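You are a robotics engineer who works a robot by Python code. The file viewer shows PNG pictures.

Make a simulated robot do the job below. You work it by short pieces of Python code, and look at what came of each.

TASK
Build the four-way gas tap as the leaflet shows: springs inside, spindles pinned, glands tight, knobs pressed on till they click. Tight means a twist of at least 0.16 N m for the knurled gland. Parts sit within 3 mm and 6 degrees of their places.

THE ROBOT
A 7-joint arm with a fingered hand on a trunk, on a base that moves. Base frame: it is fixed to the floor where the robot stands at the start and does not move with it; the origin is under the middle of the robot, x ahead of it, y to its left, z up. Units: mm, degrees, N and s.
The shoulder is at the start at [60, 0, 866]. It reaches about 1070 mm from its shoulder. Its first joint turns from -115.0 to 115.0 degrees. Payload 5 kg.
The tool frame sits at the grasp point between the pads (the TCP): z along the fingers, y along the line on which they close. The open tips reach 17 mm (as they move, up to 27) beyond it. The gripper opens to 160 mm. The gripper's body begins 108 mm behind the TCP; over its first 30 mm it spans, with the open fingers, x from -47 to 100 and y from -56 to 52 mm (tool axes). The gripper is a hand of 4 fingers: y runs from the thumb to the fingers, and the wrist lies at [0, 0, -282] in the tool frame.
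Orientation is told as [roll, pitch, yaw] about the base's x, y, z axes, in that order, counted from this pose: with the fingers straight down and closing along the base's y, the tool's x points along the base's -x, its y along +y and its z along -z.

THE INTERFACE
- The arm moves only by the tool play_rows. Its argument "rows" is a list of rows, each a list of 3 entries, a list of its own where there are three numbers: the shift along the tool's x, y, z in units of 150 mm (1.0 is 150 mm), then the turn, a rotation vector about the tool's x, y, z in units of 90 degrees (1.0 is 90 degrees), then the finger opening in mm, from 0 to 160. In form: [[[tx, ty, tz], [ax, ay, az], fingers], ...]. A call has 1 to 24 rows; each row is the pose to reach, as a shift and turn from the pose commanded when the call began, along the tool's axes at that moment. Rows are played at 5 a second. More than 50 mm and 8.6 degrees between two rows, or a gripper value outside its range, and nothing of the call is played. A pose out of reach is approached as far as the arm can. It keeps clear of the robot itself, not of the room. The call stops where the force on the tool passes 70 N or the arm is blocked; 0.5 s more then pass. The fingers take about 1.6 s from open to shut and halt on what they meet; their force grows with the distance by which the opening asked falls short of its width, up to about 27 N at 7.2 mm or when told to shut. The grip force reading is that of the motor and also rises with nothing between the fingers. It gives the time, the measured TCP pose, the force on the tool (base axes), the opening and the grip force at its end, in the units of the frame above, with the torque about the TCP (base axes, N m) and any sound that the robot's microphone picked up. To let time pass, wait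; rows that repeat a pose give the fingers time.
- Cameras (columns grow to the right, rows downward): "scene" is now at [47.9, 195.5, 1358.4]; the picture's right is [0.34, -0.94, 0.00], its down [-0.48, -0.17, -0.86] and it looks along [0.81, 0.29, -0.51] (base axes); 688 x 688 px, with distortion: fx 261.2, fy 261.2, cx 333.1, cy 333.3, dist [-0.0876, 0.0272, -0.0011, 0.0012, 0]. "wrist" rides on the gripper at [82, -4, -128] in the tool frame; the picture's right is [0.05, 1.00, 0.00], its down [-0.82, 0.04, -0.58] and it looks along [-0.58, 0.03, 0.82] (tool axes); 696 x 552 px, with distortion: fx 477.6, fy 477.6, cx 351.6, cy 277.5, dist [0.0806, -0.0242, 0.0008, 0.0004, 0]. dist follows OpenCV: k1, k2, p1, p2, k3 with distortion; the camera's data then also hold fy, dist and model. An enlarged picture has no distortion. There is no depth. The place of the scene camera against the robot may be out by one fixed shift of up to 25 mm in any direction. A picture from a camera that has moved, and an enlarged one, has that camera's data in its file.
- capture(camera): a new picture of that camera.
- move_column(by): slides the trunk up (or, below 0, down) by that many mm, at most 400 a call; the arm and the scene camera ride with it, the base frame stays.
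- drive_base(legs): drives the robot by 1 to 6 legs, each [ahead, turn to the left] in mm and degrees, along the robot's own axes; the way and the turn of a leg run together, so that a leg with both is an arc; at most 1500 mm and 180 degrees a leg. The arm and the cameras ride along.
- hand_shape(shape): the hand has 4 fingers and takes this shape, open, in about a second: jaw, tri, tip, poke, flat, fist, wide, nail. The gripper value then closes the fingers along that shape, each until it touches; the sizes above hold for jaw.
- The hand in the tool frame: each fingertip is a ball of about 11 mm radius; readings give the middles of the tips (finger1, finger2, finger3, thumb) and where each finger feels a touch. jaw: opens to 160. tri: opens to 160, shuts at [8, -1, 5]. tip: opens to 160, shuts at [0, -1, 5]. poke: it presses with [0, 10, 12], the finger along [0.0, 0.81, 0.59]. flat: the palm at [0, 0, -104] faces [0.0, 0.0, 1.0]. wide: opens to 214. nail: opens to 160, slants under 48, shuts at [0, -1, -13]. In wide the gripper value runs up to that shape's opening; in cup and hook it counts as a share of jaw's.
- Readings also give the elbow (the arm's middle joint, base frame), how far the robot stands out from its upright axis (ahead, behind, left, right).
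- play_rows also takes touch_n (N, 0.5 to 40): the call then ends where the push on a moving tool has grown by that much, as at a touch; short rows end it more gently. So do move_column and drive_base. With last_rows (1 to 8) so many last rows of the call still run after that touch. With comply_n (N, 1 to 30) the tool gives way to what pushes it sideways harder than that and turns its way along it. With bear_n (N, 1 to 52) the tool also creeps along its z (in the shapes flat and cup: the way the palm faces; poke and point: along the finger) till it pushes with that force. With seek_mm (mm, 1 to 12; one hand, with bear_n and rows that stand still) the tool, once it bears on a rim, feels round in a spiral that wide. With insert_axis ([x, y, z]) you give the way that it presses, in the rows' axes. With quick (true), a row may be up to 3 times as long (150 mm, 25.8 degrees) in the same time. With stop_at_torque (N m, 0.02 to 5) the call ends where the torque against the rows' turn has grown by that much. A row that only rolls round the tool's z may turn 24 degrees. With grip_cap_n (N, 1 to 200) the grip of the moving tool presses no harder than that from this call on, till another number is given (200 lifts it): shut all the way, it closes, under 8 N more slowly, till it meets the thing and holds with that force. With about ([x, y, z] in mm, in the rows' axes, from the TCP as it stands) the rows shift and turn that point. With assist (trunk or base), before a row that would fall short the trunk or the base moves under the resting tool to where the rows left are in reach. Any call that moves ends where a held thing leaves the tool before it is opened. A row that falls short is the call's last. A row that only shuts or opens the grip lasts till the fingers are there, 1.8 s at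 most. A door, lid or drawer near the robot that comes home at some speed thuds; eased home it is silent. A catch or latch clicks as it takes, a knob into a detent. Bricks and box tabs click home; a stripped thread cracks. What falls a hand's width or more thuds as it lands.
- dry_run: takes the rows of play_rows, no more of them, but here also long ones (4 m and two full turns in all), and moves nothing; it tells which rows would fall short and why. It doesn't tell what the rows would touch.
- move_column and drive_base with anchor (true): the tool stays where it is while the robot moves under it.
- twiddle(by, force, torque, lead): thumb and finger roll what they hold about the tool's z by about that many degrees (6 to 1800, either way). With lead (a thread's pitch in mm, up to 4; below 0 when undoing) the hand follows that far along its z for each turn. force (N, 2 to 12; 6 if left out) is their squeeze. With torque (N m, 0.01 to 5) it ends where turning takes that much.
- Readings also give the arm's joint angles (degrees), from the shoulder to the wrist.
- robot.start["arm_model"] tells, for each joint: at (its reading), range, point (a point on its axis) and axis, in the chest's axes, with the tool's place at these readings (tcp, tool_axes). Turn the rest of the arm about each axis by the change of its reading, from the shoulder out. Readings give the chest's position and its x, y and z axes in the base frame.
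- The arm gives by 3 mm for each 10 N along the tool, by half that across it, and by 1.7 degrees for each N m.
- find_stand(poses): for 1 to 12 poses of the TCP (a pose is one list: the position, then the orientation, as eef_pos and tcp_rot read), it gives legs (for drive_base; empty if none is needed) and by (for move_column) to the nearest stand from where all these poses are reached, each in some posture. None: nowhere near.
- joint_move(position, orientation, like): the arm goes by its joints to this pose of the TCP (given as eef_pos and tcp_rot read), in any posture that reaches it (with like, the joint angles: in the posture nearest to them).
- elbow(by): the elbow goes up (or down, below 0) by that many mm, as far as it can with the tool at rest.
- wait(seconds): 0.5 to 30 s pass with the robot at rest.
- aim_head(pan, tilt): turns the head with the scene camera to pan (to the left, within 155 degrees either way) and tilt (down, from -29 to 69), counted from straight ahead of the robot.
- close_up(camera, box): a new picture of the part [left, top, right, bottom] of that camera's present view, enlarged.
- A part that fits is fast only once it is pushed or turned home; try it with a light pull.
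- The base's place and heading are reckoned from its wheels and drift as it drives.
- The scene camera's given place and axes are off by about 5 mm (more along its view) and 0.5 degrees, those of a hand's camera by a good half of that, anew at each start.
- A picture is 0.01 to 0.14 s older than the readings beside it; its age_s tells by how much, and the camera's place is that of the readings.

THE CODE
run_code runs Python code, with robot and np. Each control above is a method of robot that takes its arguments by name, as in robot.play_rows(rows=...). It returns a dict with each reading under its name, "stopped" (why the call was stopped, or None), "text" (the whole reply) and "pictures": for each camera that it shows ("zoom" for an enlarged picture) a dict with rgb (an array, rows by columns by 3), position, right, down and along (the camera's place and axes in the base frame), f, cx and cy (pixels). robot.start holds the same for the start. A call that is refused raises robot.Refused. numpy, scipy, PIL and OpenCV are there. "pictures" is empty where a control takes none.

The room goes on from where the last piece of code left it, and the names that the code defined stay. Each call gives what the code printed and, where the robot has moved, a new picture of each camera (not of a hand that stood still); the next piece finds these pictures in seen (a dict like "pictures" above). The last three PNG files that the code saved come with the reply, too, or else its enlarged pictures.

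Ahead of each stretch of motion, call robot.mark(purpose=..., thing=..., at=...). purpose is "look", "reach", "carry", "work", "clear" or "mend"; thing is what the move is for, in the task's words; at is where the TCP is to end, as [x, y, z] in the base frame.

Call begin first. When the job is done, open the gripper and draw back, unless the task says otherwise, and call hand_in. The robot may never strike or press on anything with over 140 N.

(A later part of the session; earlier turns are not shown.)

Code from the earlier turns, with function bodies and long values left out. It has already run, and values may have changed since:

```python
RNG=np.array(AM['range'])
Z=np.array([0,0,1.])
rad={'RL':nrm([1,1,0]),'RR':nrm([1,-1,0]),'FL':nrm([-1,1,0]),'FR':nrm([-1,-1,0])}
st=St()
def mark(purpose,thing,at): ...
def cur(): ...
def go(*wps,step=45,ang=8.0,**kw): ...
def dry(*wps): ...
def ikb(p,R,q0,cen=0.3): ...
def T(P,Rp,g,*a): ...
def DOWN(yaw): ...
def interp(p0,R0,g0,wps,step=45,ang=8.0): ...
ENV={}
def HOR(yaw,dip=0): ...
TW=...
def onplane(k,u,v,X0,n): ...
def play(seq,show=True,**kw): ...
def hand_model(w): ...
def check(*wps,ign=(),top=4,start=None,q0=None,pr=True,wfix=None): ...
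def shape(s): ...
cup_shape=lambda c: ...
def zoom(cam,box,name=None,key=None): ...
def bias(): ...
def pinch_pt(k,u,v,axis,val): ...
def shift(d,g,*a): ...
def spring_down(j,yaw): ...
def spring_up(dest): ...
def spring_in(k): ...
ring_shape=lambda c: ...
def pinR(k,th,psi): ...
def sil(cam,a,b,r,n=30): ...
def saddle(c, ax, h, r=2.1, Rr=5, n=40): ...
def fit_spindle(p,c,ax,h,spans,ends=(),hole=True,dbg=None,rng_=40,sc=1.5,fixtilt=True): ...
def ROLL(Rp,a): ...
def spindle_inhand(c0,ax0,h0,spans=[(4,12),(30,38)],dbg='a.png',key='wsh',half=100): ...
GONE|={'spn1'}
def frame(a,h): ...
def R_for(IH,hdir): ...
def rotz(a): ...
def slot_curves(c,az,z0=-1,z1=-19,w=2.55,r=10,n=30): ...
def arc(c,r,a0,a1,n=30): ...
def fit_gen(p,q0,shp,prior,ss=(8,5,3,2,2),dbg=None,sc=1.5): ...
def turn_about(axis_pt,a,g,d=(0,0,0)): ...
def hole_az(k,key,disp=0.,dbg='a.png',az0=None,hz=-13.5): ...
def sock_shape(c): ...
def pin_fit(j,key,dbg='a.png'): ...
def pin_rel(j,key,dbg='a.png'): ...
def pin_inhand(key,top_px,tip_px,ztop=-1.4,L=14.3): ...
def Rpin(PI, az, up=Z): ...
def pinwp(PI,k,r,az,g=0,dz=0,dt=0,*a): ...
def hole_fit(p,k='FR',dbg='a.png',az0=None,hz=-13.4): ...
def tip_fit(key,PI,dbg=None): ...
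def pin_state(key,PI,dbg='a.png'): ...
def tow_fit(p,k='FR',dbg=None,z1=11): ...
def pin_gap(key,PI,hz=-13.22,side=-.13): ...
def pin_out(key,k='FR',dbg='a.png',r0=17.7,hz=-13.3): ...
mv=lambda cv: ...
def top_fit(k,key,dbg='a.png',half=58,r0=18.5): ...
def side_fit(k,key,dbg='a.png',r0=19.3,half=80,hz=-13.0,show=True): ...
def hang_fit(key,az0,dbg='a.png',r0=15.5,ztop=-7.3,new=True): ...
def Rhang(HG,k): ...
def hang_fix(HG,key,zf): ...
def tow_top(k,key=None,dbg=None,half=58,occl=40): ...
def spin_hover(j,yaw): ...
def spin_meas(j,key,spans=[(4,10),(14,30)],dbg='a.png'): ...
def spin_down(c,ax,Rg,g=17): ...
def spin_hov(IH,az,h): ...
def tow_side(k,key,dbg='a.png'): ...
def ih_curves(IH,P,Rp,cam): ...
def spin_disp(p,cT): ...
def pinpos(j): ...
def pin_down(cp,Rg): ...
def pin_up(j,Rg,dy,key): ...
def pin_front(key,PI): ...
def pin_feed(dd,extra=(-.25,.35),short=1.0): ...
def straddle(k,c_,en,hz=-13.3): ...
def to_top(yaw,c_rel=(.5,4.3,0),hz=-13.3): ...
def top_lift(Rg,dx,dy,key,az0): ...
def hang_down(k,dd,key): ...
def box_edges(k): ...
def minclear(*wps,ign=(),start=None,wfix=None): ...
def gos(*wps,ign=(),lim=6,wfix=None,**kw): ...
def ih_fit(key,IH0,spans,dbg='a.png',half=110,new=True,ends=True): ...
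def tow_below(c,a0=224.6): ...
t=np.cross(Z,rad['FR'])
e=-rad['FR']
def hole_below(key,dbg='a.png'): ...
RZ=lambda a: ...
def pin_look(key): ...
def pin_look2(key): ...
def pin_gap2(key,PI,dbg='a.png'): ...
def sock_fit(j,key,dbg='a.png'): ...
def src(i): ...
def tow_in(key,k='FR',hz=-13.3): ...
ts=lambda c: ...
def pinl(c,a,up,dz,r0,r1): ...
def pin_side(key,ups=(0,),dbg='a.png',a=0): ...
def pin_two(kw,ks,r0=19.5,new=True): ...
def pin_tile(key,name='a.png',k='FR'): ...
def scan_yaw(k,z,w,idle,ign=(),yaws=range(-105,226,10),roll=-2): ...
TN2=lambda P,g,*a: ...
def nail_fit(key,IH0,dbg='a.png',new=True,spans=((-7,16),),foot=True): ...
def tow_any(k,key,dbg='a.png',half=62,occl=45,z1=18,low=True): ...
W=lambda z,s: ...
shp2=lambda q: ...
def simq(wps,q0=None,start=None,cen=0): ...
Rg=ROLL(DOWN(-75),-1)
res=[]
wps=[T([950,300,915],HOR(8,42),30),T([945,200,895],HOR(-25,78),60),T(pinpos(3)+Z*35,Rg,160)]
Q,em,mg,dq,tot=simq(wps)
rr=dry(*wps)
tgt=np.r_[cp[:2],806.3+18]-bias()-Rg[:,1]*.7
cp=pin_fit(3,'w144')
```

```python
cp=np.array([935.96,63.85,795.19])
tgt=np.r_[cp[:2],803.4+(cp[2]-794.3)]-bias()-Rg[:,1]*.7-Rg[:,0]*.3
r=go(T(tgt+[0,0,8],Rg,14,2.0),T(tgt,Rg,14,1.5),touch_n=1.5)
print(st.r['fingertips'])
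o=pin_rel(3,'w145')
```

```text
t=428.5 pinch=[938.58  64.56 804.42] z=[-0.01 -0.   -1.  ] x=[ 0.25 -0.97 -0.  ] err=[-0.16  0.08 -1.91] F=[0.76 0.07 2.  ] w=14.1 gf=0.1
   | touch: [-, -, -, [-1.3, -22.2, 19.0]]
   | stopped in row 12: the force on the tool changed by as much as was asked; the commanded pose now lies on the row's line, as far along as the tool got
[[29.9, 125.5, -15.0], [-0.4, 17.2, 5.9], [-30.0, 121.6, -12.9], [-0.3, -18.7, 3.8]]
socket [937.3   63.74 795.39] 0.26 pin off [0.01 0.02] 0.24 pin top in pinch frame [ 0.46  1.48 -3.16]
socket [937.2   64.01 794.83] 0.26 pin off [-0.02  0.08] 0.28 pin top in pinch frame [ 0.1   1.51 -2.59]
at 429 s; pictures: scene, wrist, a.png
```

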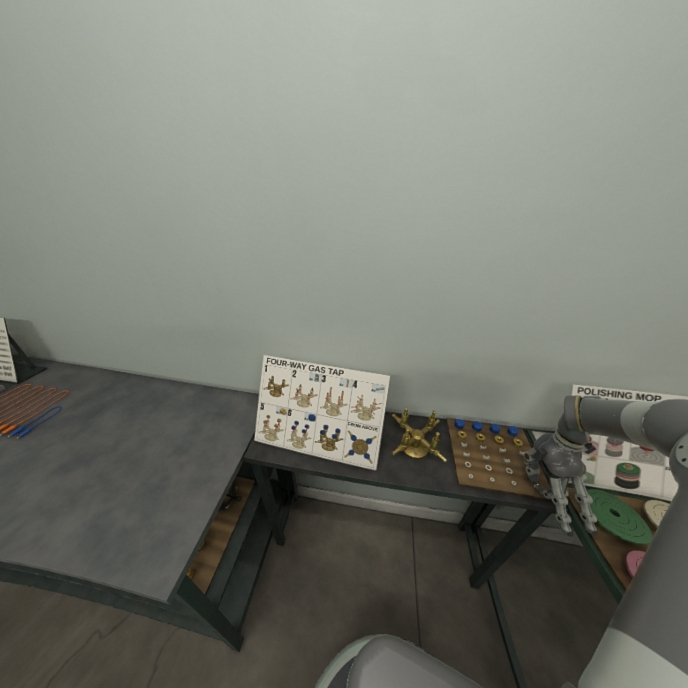

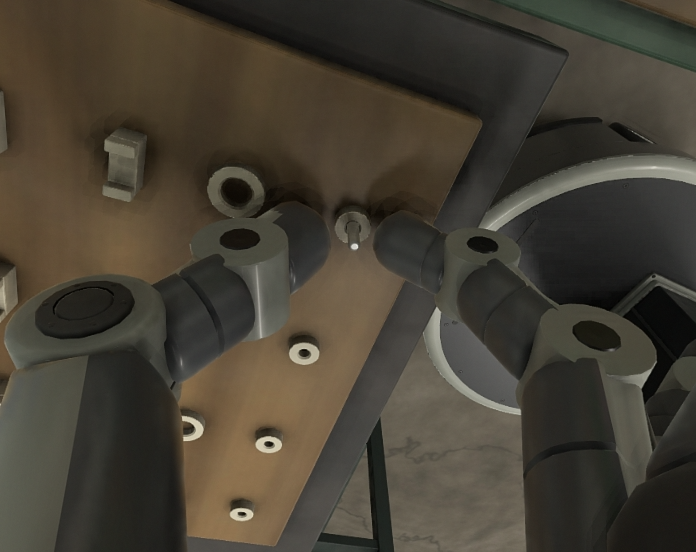

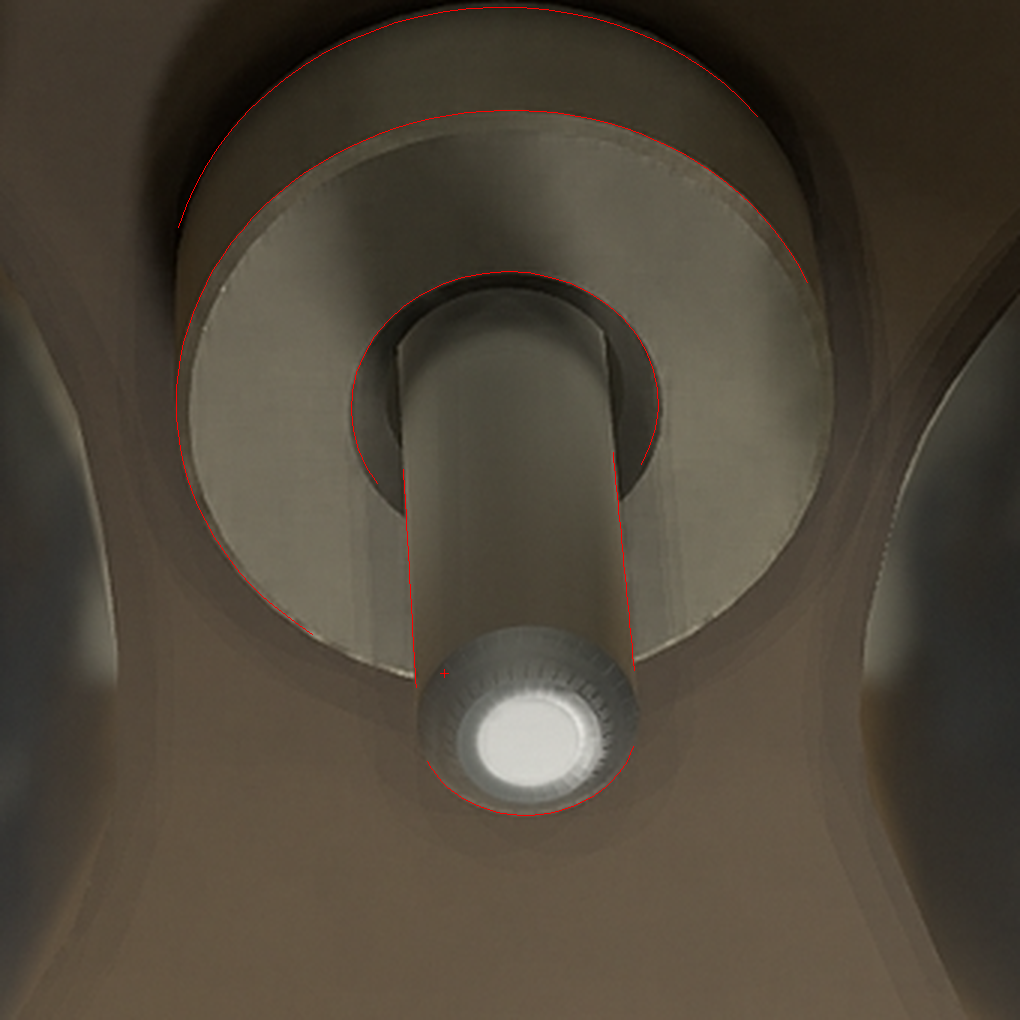

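```python
p0,R0=cur();dc=Rg@np.array([0,.8,0])+Z*.6
mark('carry','pin',TW['FR']+rad['FR']*17-Z*13)
r=play([(p0+dc,R0,14),(p0+dc,R0,0),(p0+dc,R0,0),(p0+dc+Z*3,R0,0),(p0+dc+Z*8,R0,0),(p0+dc+Z*25,R0,0)],grip_cap_n=6)
GONE.add('pin3');ENV.pop('pin3',None);st.idle=98
pin_look('w146')
```

```text
t=430.8 pinch=[935.77  64.77 829.54] z=[-0.02 -0.   -1.  ] x=[ 0.25 -0.97 -0.  ] err=[-2.19  0.5  -2.4 ] F=[ 0.38 -0.44 -0.3 ] w=0.0 gf=5.9
   | touch: [-, [-0.1, 1.5, 4.6], -, [0.3, -2.0, 5.7]]
crop origin 265 134
at 431 s; pictures: scene, wrist, b.png
```

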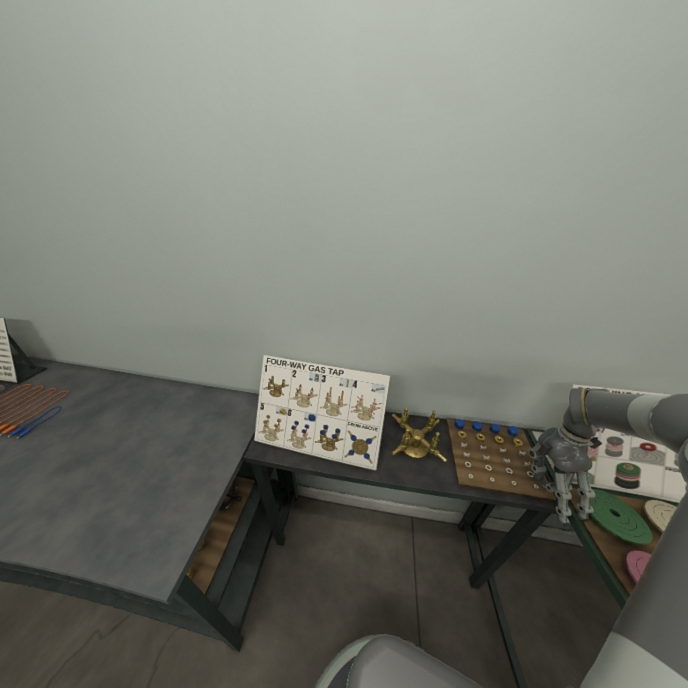

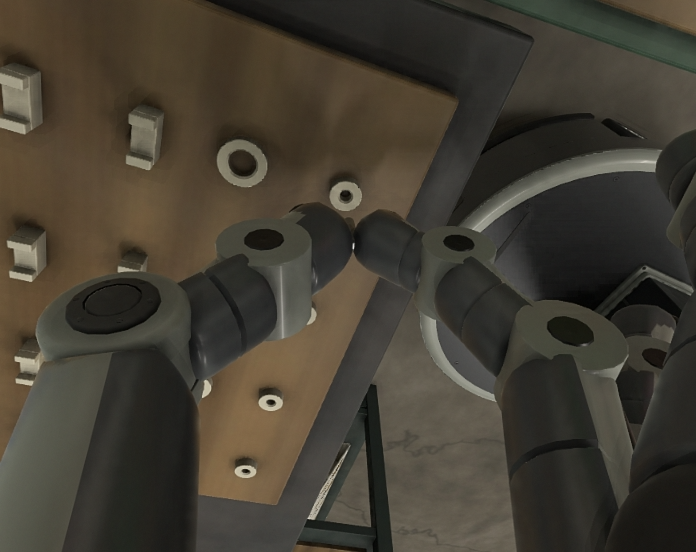

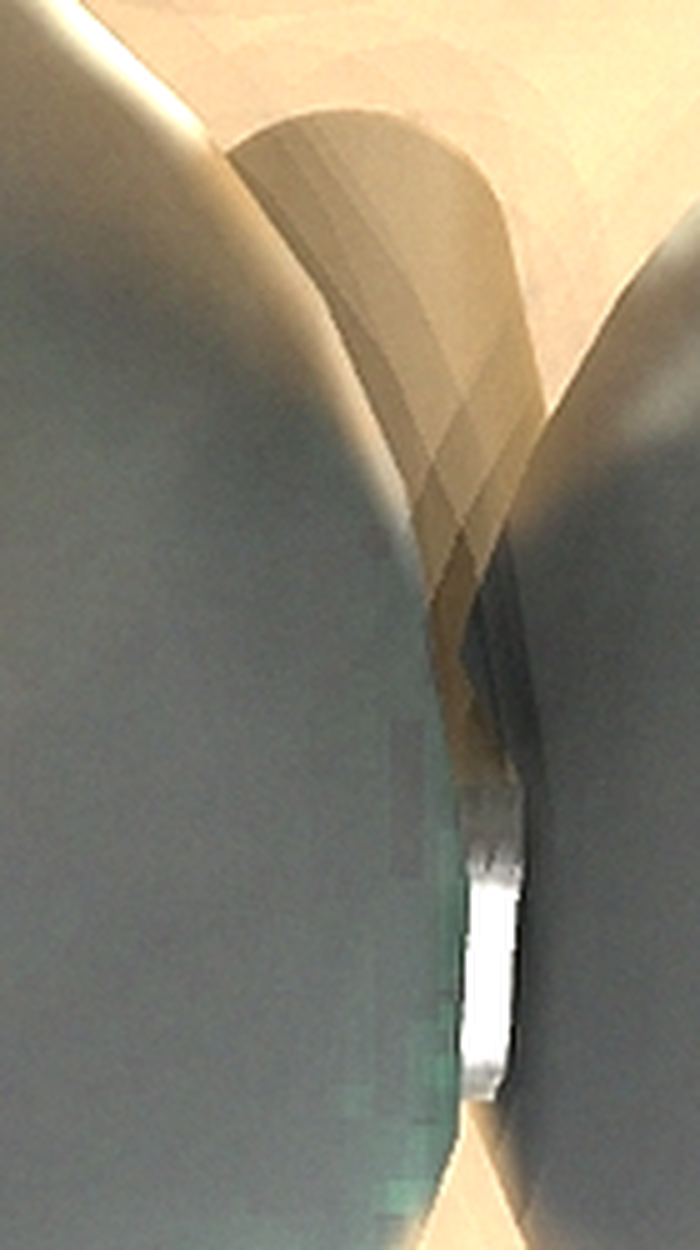

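```python
PID=pin_inhand('w146',(358,322),(332,185.6),-1.6);PID=tip_fit('w146',PID,'a.png');print(PID)
wps=[T([940,120,850],DOWN(-40),0),T([942,200,868],HOR(10,75),0),T([945,288,872],HOR(32,45),0),pinwp(PID,'FR',26,46.5,0,0,0.2),pinwp(PID,'FR',15,46.5,0,0,0.2,12)]
check(*wps);Q,em,mg,dq,tot=simq(wps);print(Q[::3].round(),em,mg)
Rp_=Rpin(PID,46.5);print('heading',np.degrees(np.arctan2(Rp_[1,2],Rp_[0,2])),'dip',np.degrees(np.arcsin(-Rp_[2,2])))
```

```text
top ring [ 0.18  1.07 -1.6 ] tip ring [ 0.75 -0.15 12.64] tilt x,y deg [ 2.27 -4.86]
pin tilt change [-0.03  0.03] 0.25
(array([ 0.78, -0.21, 13.53]), array([ 0.04, -0.08,  1.  ]))
clear [(7.0, 'towFR', 'fingernail', 59), (15.9, 'SFR', 'fingernail', 59), (16.1, 'nutFR', 'thumbtip', 59), (16.5, 'nozFR', 'thumbtip', 53)] of 59 | arm (78.2, 'green') q [ 98. 118.  75. 123. -52.  26.   7.] margin 14 ikerr 0.0
[[ 35.  43.  19.  87. -34.  63. 128.]
 [ 36.  42.  21.  89. -36.  63. 120.]
 [ 37.  40.  24.  92. -38.  62. 111.]
 [ 38.  39.  27.  94. -39.  62. 102.]
 [ 40.  37.  30.  99. -39.  56.  97.]
 [ 42.  35.  34. 103. -39.  50.  90.]
 [ 46.  33.  38. 107. -39.  45.  83.]
 [ 49.  32.  42. 111. -38.  41.  75.]
 [ 55.  32.  48. 115. -36.  34.  68.]
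 [ 65.  34.  57. 121. -32.  23.  62.]
 [ 73.  41.  64. 126. -32.  15.  56.]
 [ 79.  50.  68. 129. -35.   9.  50.]
 [ 85.  65.  71. 130. -39.   6.  43.]
 [ 90.  84.  73. 129. -45.   9.  33.]
 [ 95. 105.  74. 126. -51.  18.  19.]
 [ 96. 118.  75. 122. -52.  24.   8.]] 0.012368172439827019 14.460363979712426
heading 41.66050125840358 dip 2.237516949335657
at 431 s; pictures: a.png
```

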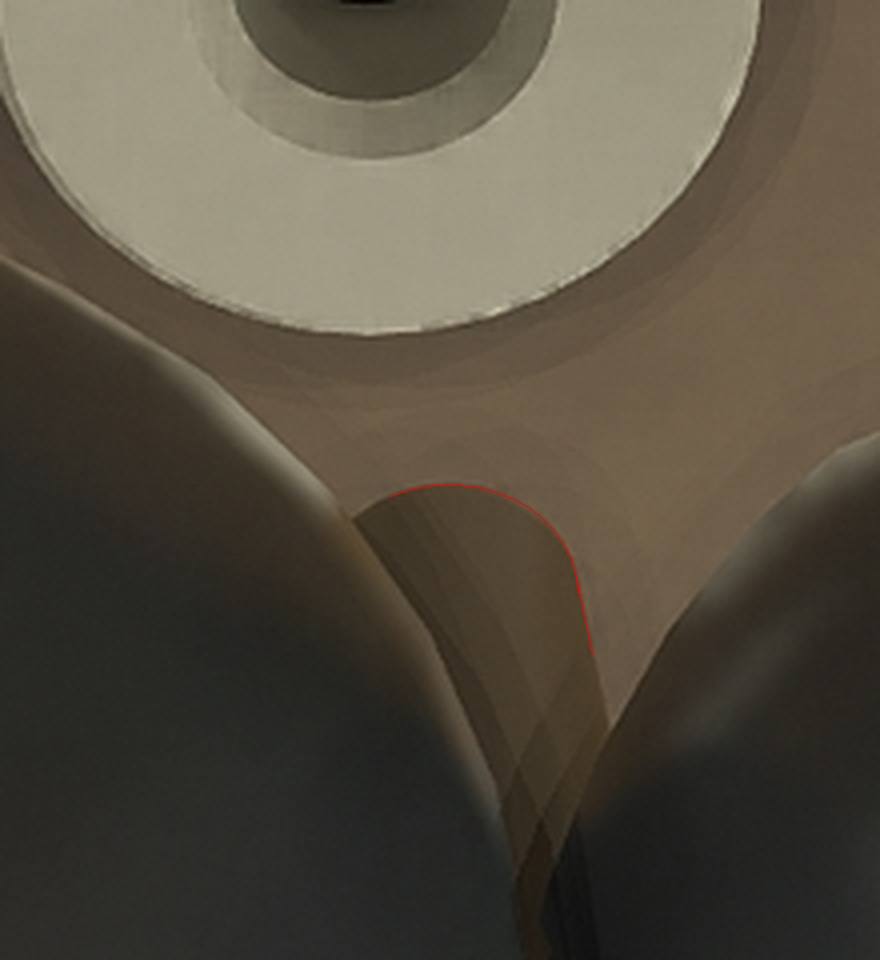

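```python
r=gos(*wps,lim=5);print(r['joint angles'])
PID2,dd,axp,hq=pin_front('w147',PID)
```

```text
t=436.9 pinch=[969.35 346.42 870.12] z=[ 0.75  0.66 -0.04] x=[0.02 0.03 1.  ] err=[ 1.46 -0.33 -0.9 ] F=[ 0.1  -0.66 -0.5 ] w=0.0 gf=5.9
   | touch: [-, [-0.5, 2.5, 5.1], -, [0.1, -1.9, 4.5]]
[92.5, 108.1, 70.6, 122.2, -16.6, 17.8, -19.5]
pin tilt change [-0.77 -1.17] 0.05
hole z, side [-13.28   0.47] 0.36 | opening - tip: along 9.533945463871888 side -0.5146735009481577 up 2.2375377767270948 | pin dir side, up -2.123055878663524 -0.5811307706125022
at 437 s; pictures: scene, wrist, b.png, a.png
```

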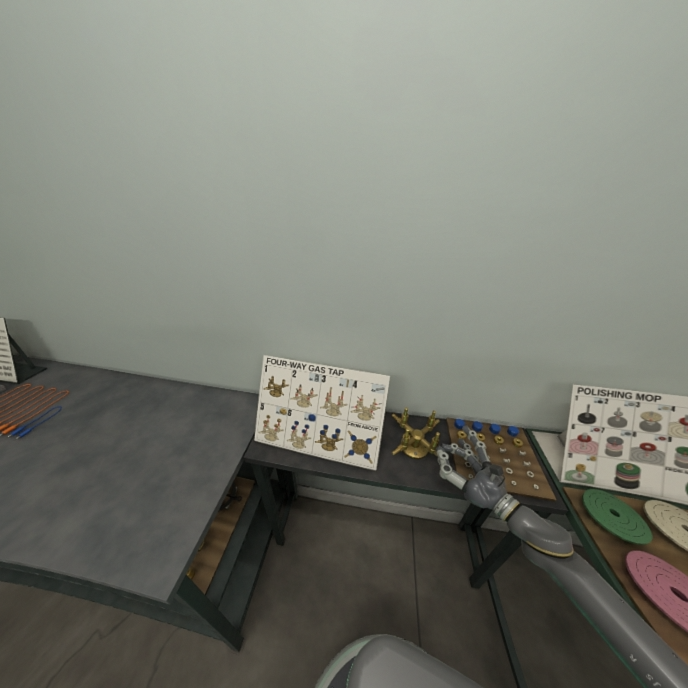

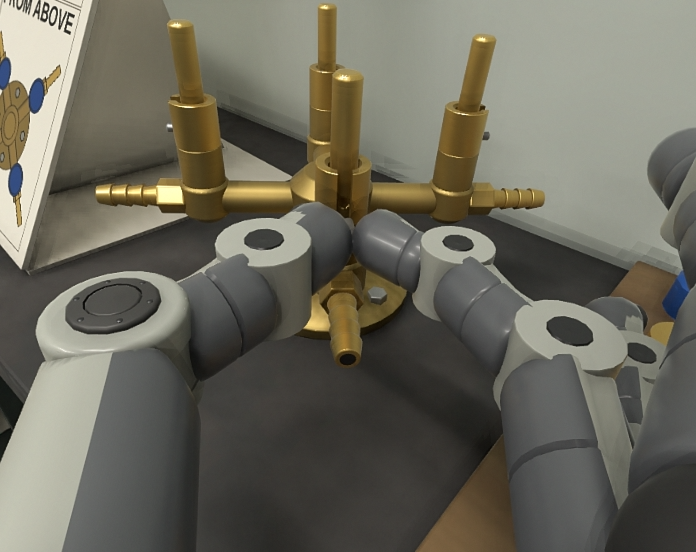

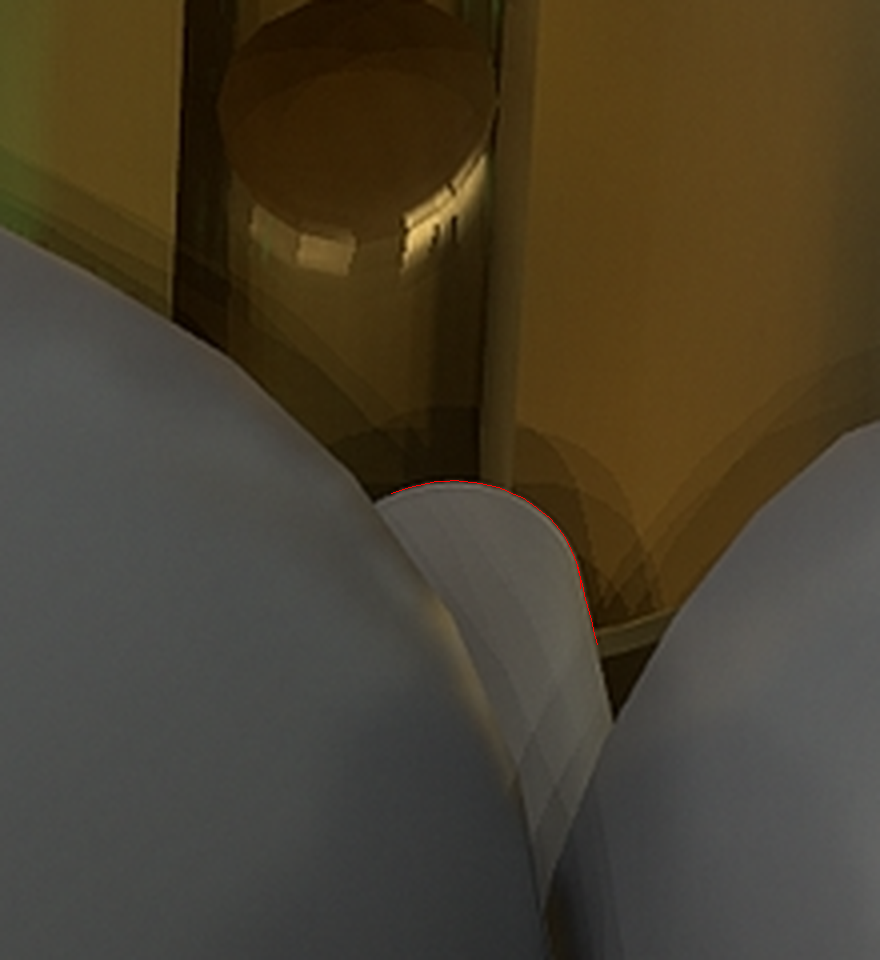

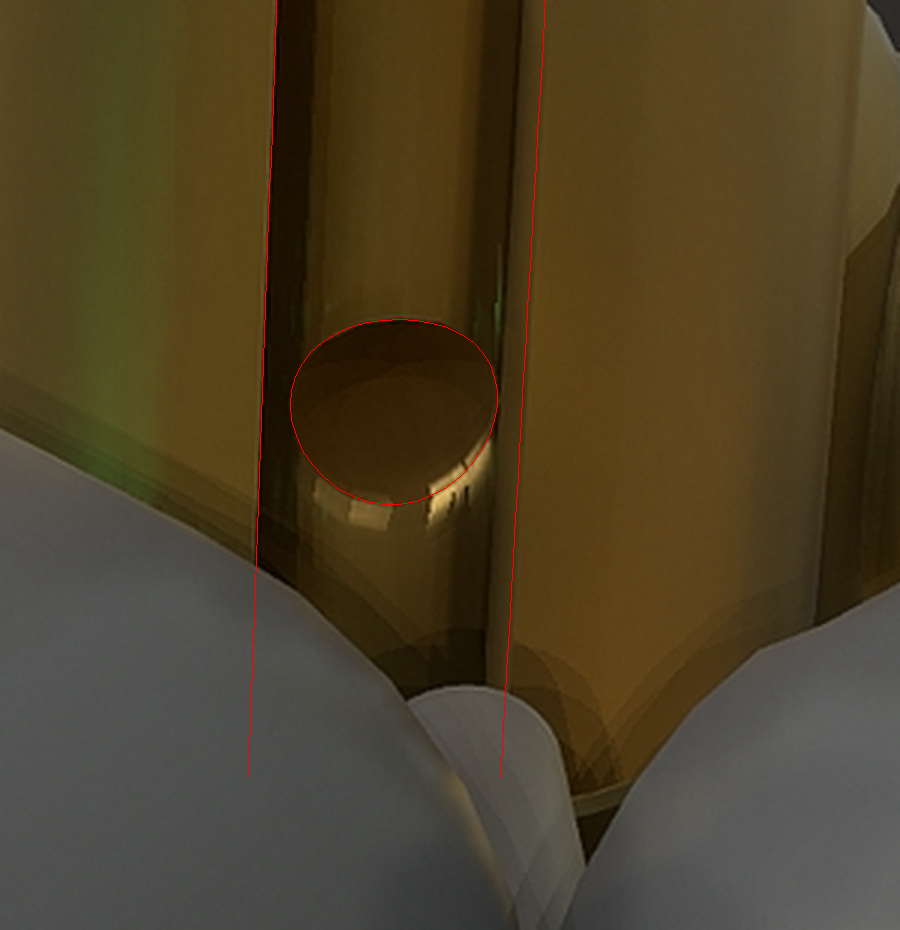

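```python
r=pin_feed(dd,extra=(-.25,0),short=1.2)
PID3,dd=pin_gap2('w148',PID2)
pin_look2('w148b')
```

```text
t=438.2 pinch=[973.36 354.33 872.16] z=[ 0.75  0.66 -0.04] x=[0.02 0.03 1.  ] err=[ 0.13  1.15 -1.09] F=[0.06 0.19 0.5 ] w=0.0 gf=6.1
   | touch: [-, [-0.1, 1.9, 5.6], -, [0.1, -1.7, 5.2]]
pin tilt change [-0.01 -0.03] 0.24
hole [-13.55   0.57] along 1.432213790220392 side 1.3313186862257524 up -0.9296049906957933 pinch r 19.56023123303213
crop origin 255 199 scale 4
at 438 s; pictures: scene, wrist, c.png, a.png, b.png
```

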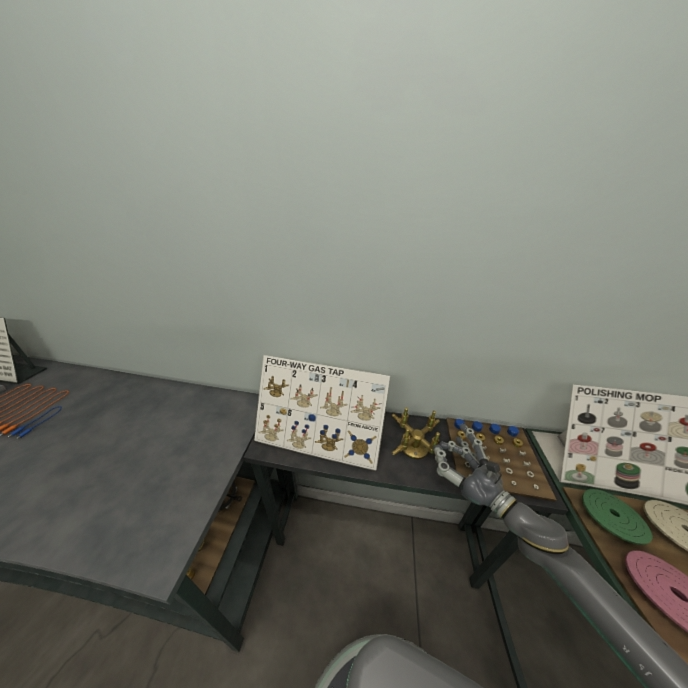

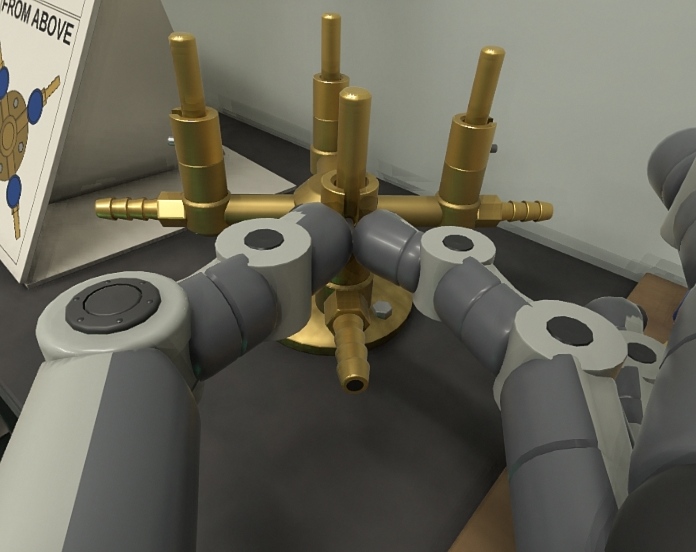

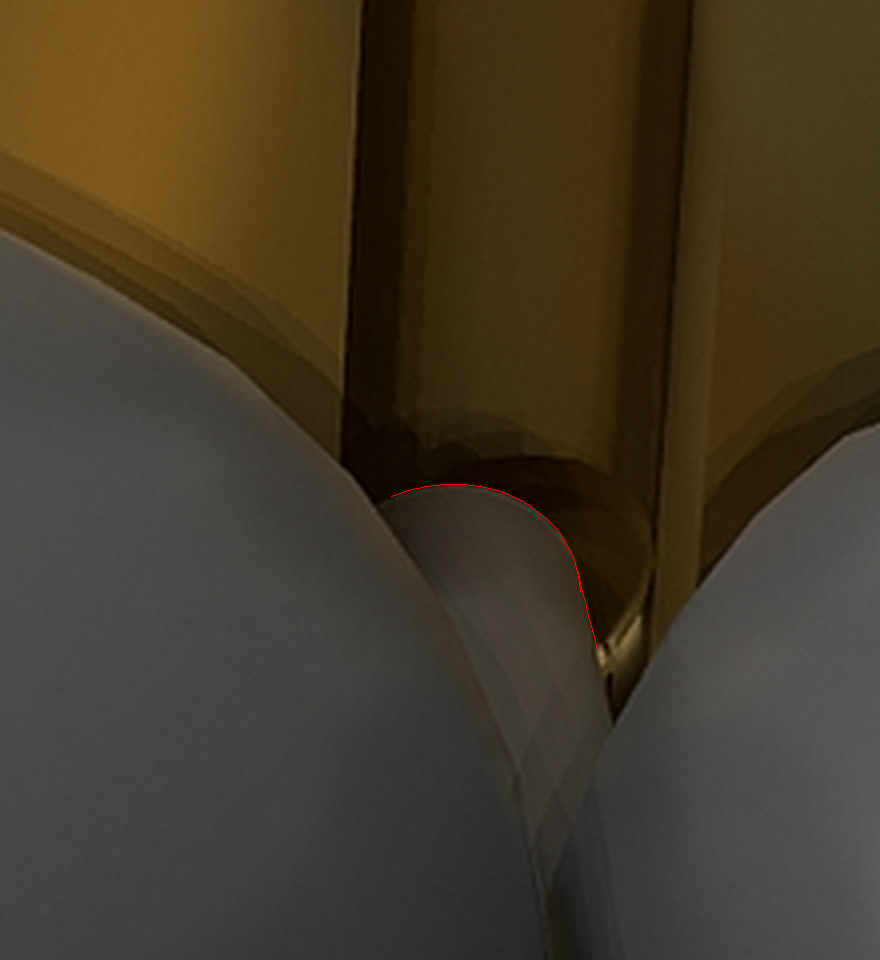

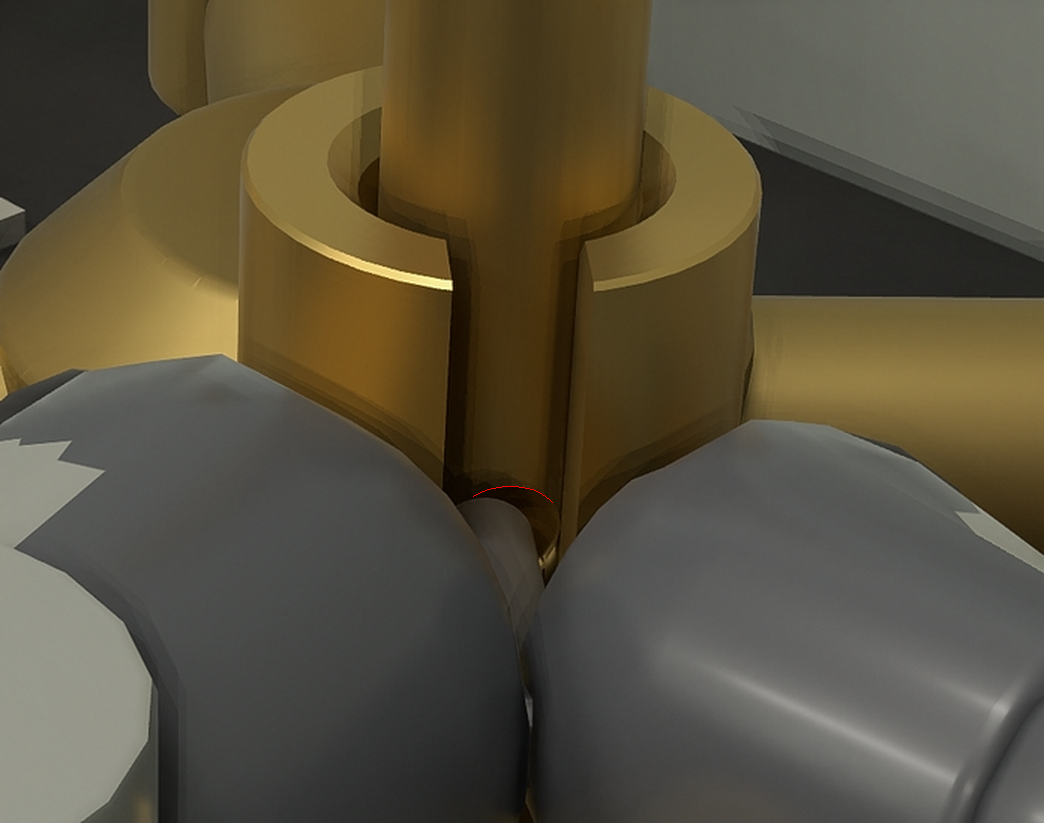

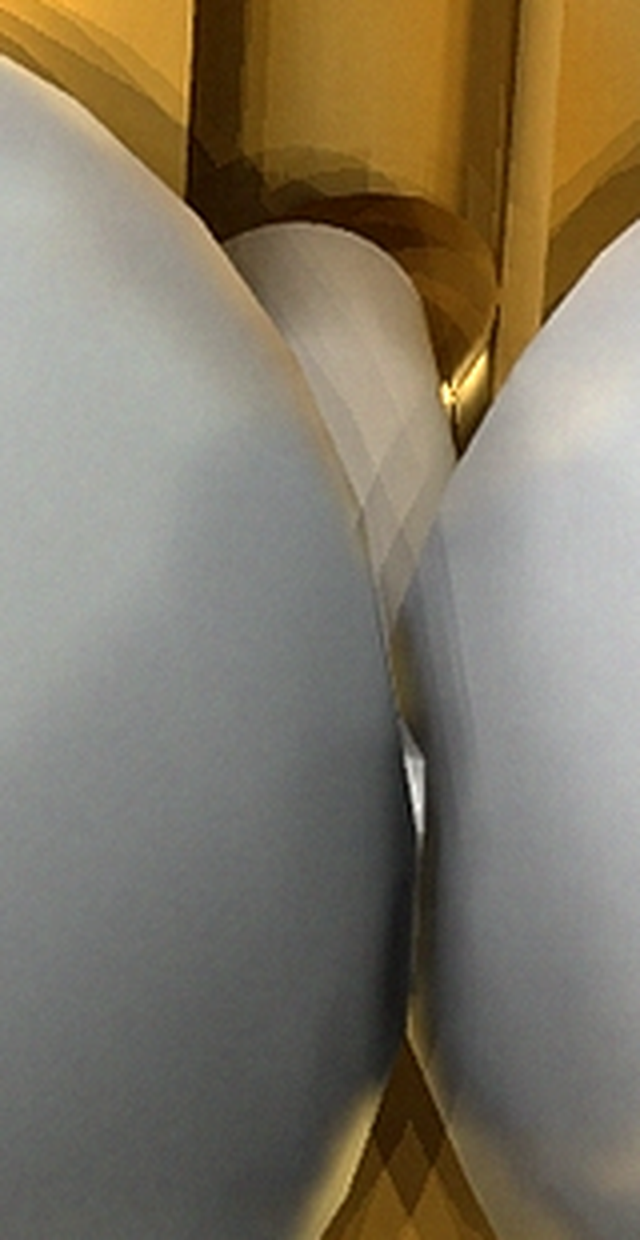

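```python
r=go(shift(t*0.95-Z*0.75+e*.1,0,1.5),touch_n=1.5)
PID4,dd=pin_gap2('w149',PID3)
```

```text
t=438.7 pinch=[974.44 352.   871.09] z=[ 0.75  0.66 -0.04] x=[0.02 0.03 1.  ] err=[ 0.46 -0.58 -1.41] F=[ 0.03  0.1  -0.8 ] w=0.0 gf=5.9
   | touch: [-, [0.4, 1.3, 5.2], -, [0.6, -2.2, 5.0]]
pin tilt change [-0.02  0.02] 0.24
hole [-13.57   0.6 ] along 2.217603783387376 side 0.6534040592352187 up -0.04047731174216551 pinch r 20.34565270315978
at 439 s; pictures: scene, wrist, c.png, a.png
```

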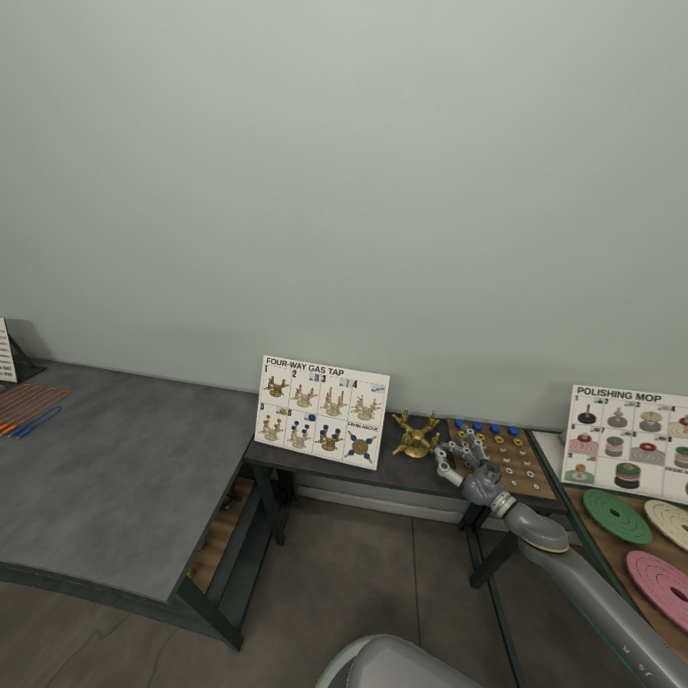

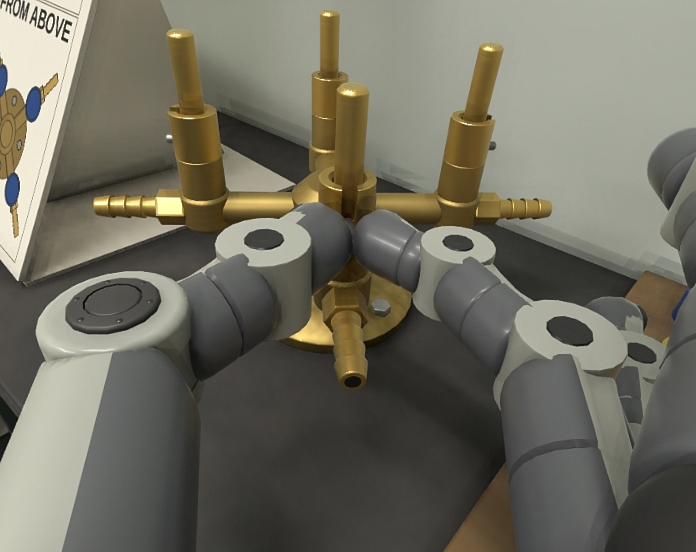

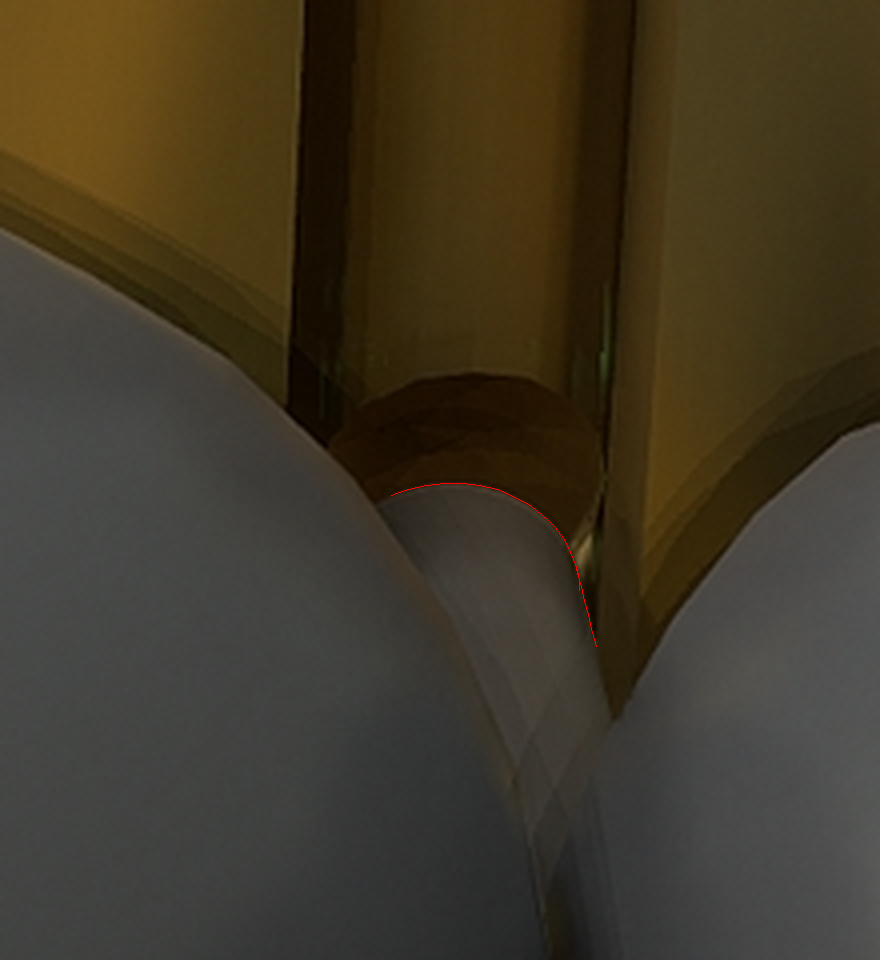

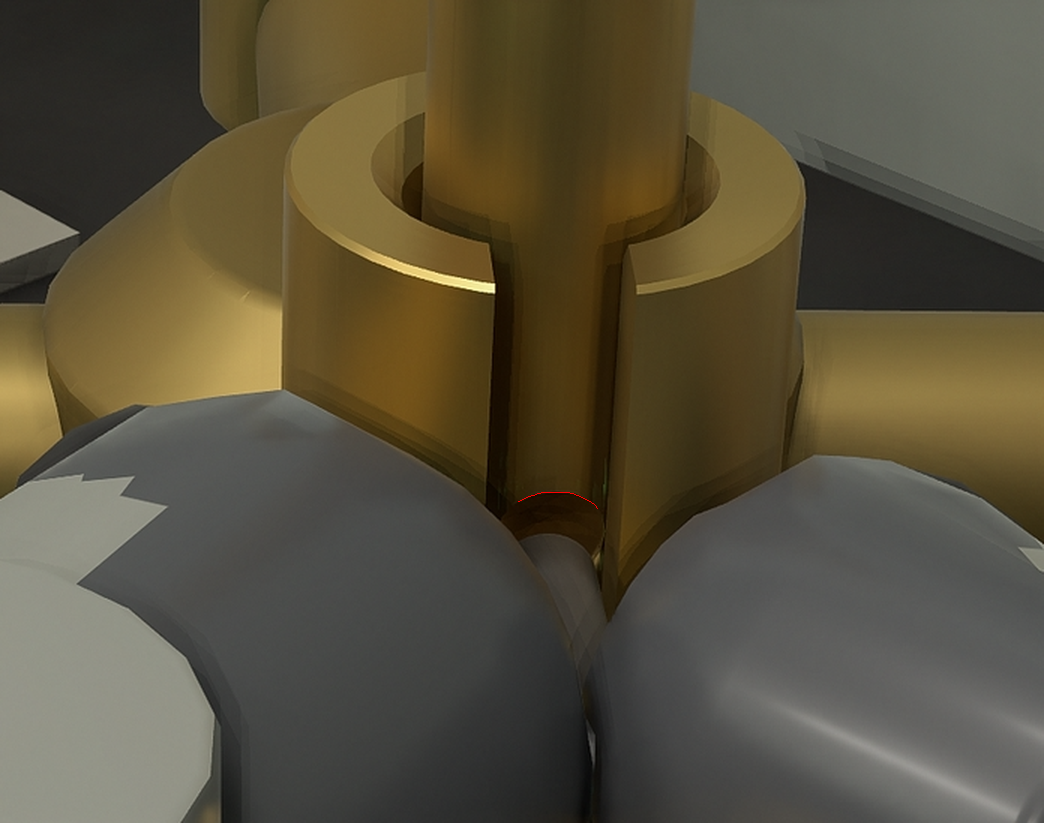

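```python
mark('work','pin into the spindle',cur()[0]+e*6)
r=go(shift(e*1+t*.3-Z*.1,0,1.0),shift(e*6.5+t*.3-Z*.1,0,1.0),touch_n=3.5)
PID5,dd=pin_gap2('w150',PID4)
pin_look2('w150b')
```

```text
t=440.9 pinch=[977.8  354.87 873.02] z=[ 0.75  0.66 -0.04] x=[0.02 0.03 1.  ] err=[-0.99 -2.1   0.62] F=[-1.32 -0.52  0.1 ] w=0.0 gf=6.3
   | touch: [-, [-0.7, 1.9, 4.4], -, [0.4, -2.6, 6.2]]
   | stopped in row 8: the force on the tool changed by as much as was asked; the commanded pose now lies on the row's line, as far along as the tool got
pin tilt change [ 0.8  -0.44] 0.63
hole [-13.19   0.34] along -1.7140572009965873 side -0.30018934520014623 up -0.44237616335681196 pinch r 16.410114951824905
crop origin 255 199 scale 4
at 441 s; pictures: scene, wrist, c.png, a.png, b.png
```

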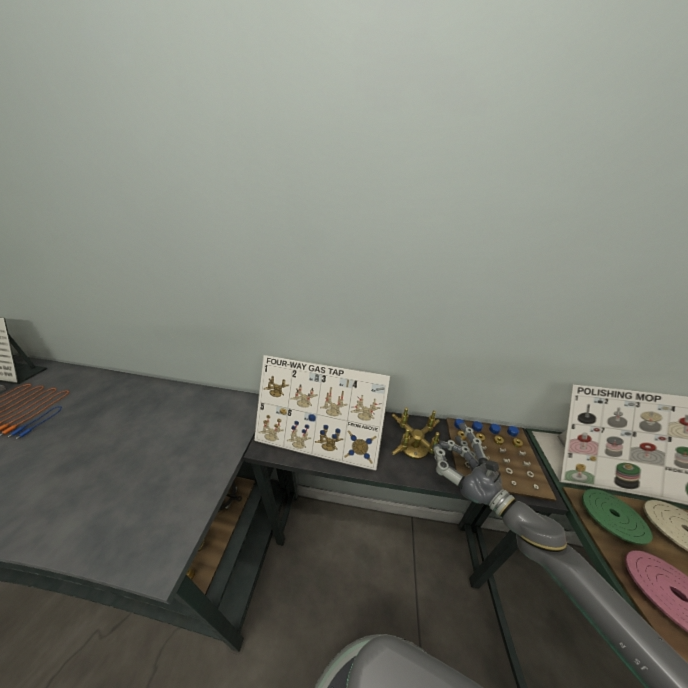

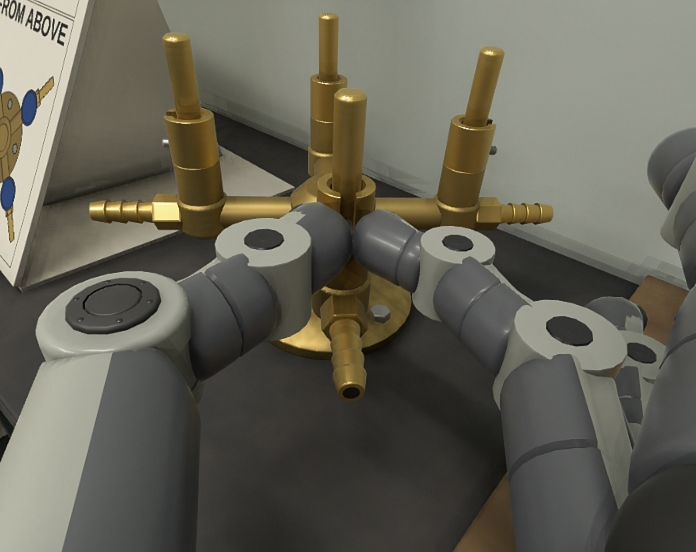

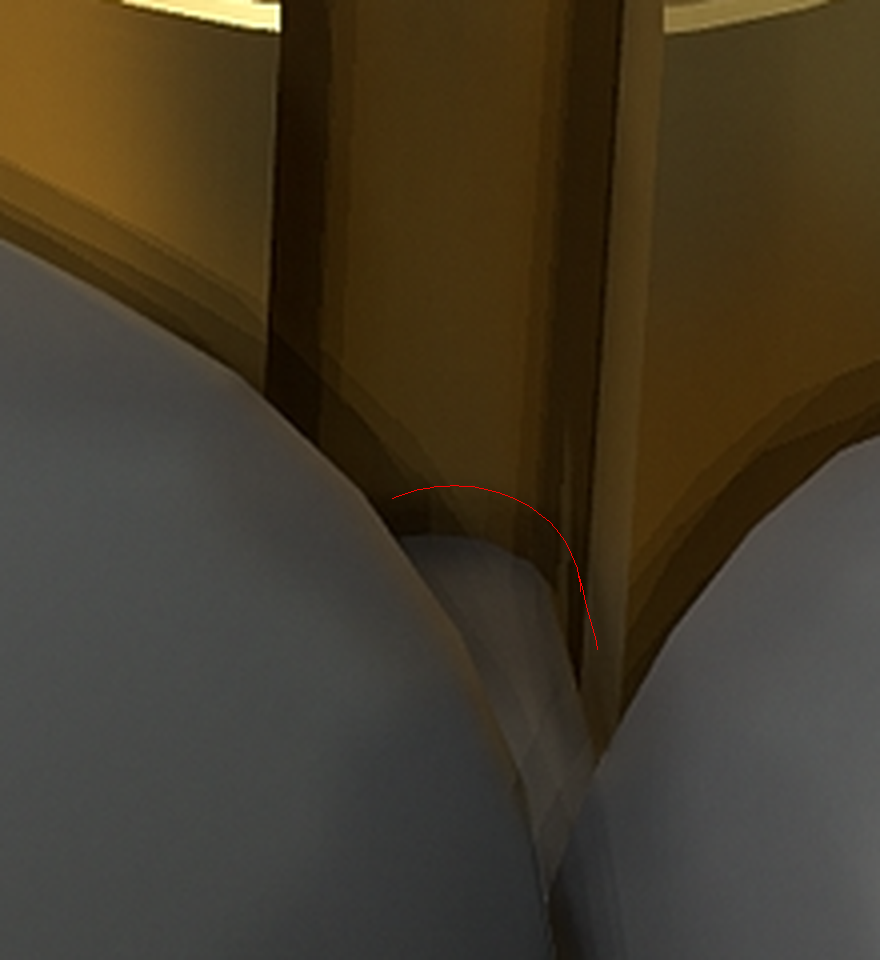

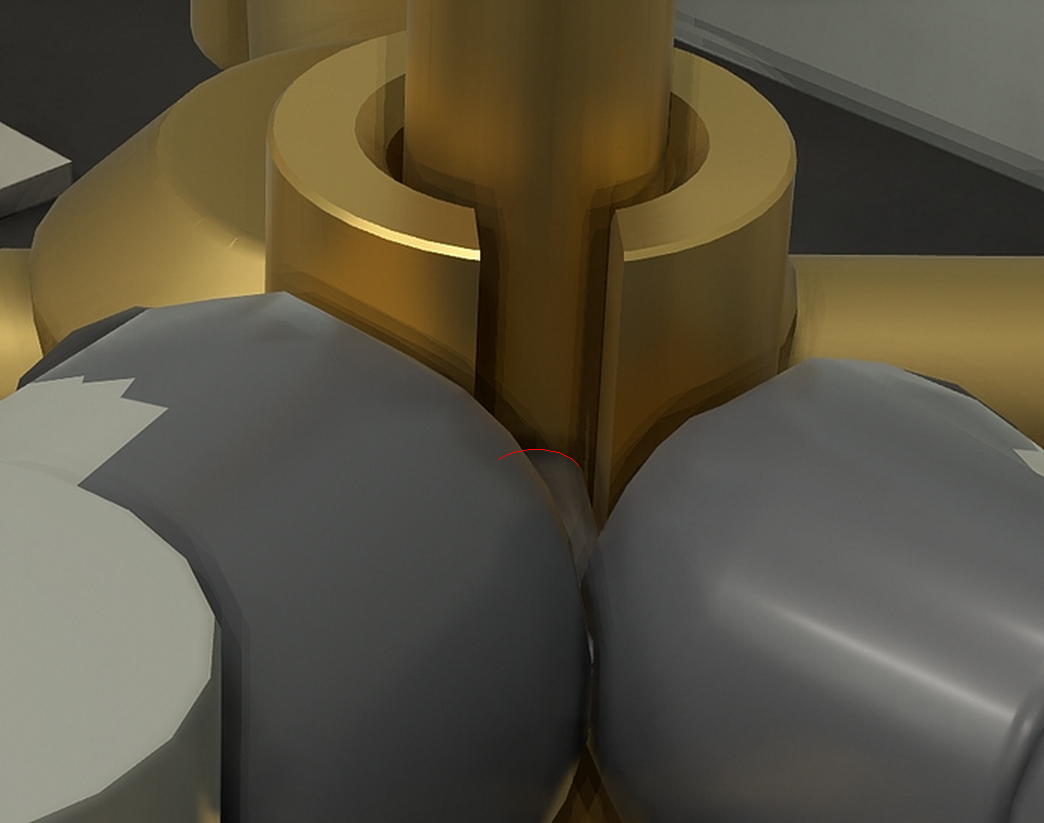

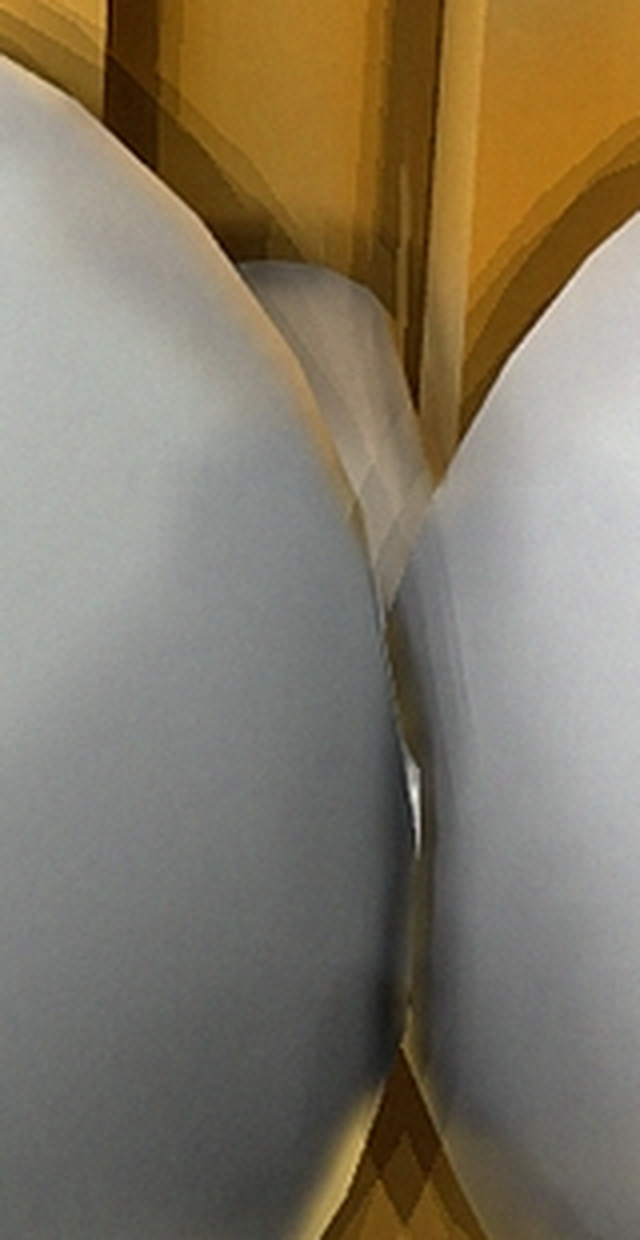

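```python
r=go(shift(e*2.4-t*.5-Z*.2,0,1.0))
PID6,dd=pin_gap2('w151',PID4)
pin_look2('w151b')
```

```text
t=441.6 pinch=[977.88 354.07 869.85] z=[ 0.75  0.66 -0.04] x=[0.03 0.03 1.  ] err=[-0.7  -3.4  -2.35] F=[-3.75 -1.52  1.3 ] w=0.0 gf=6.0
   | touch: [-, [-0.9, 1.8, 4.6], -, [0.4, -2.6, 6.7]]
pin tilt change [-2.43 -0.05] 0.65
hole [-13.22   0.15] along -2.339687989691873 side -0.6175303389435122 up 1.0034380102102887 pinch r 15.76553340838944
crop origin 255 199 scale 4
at 442 s; pictures: scene, wrist, c.png, a.png, b.png
```

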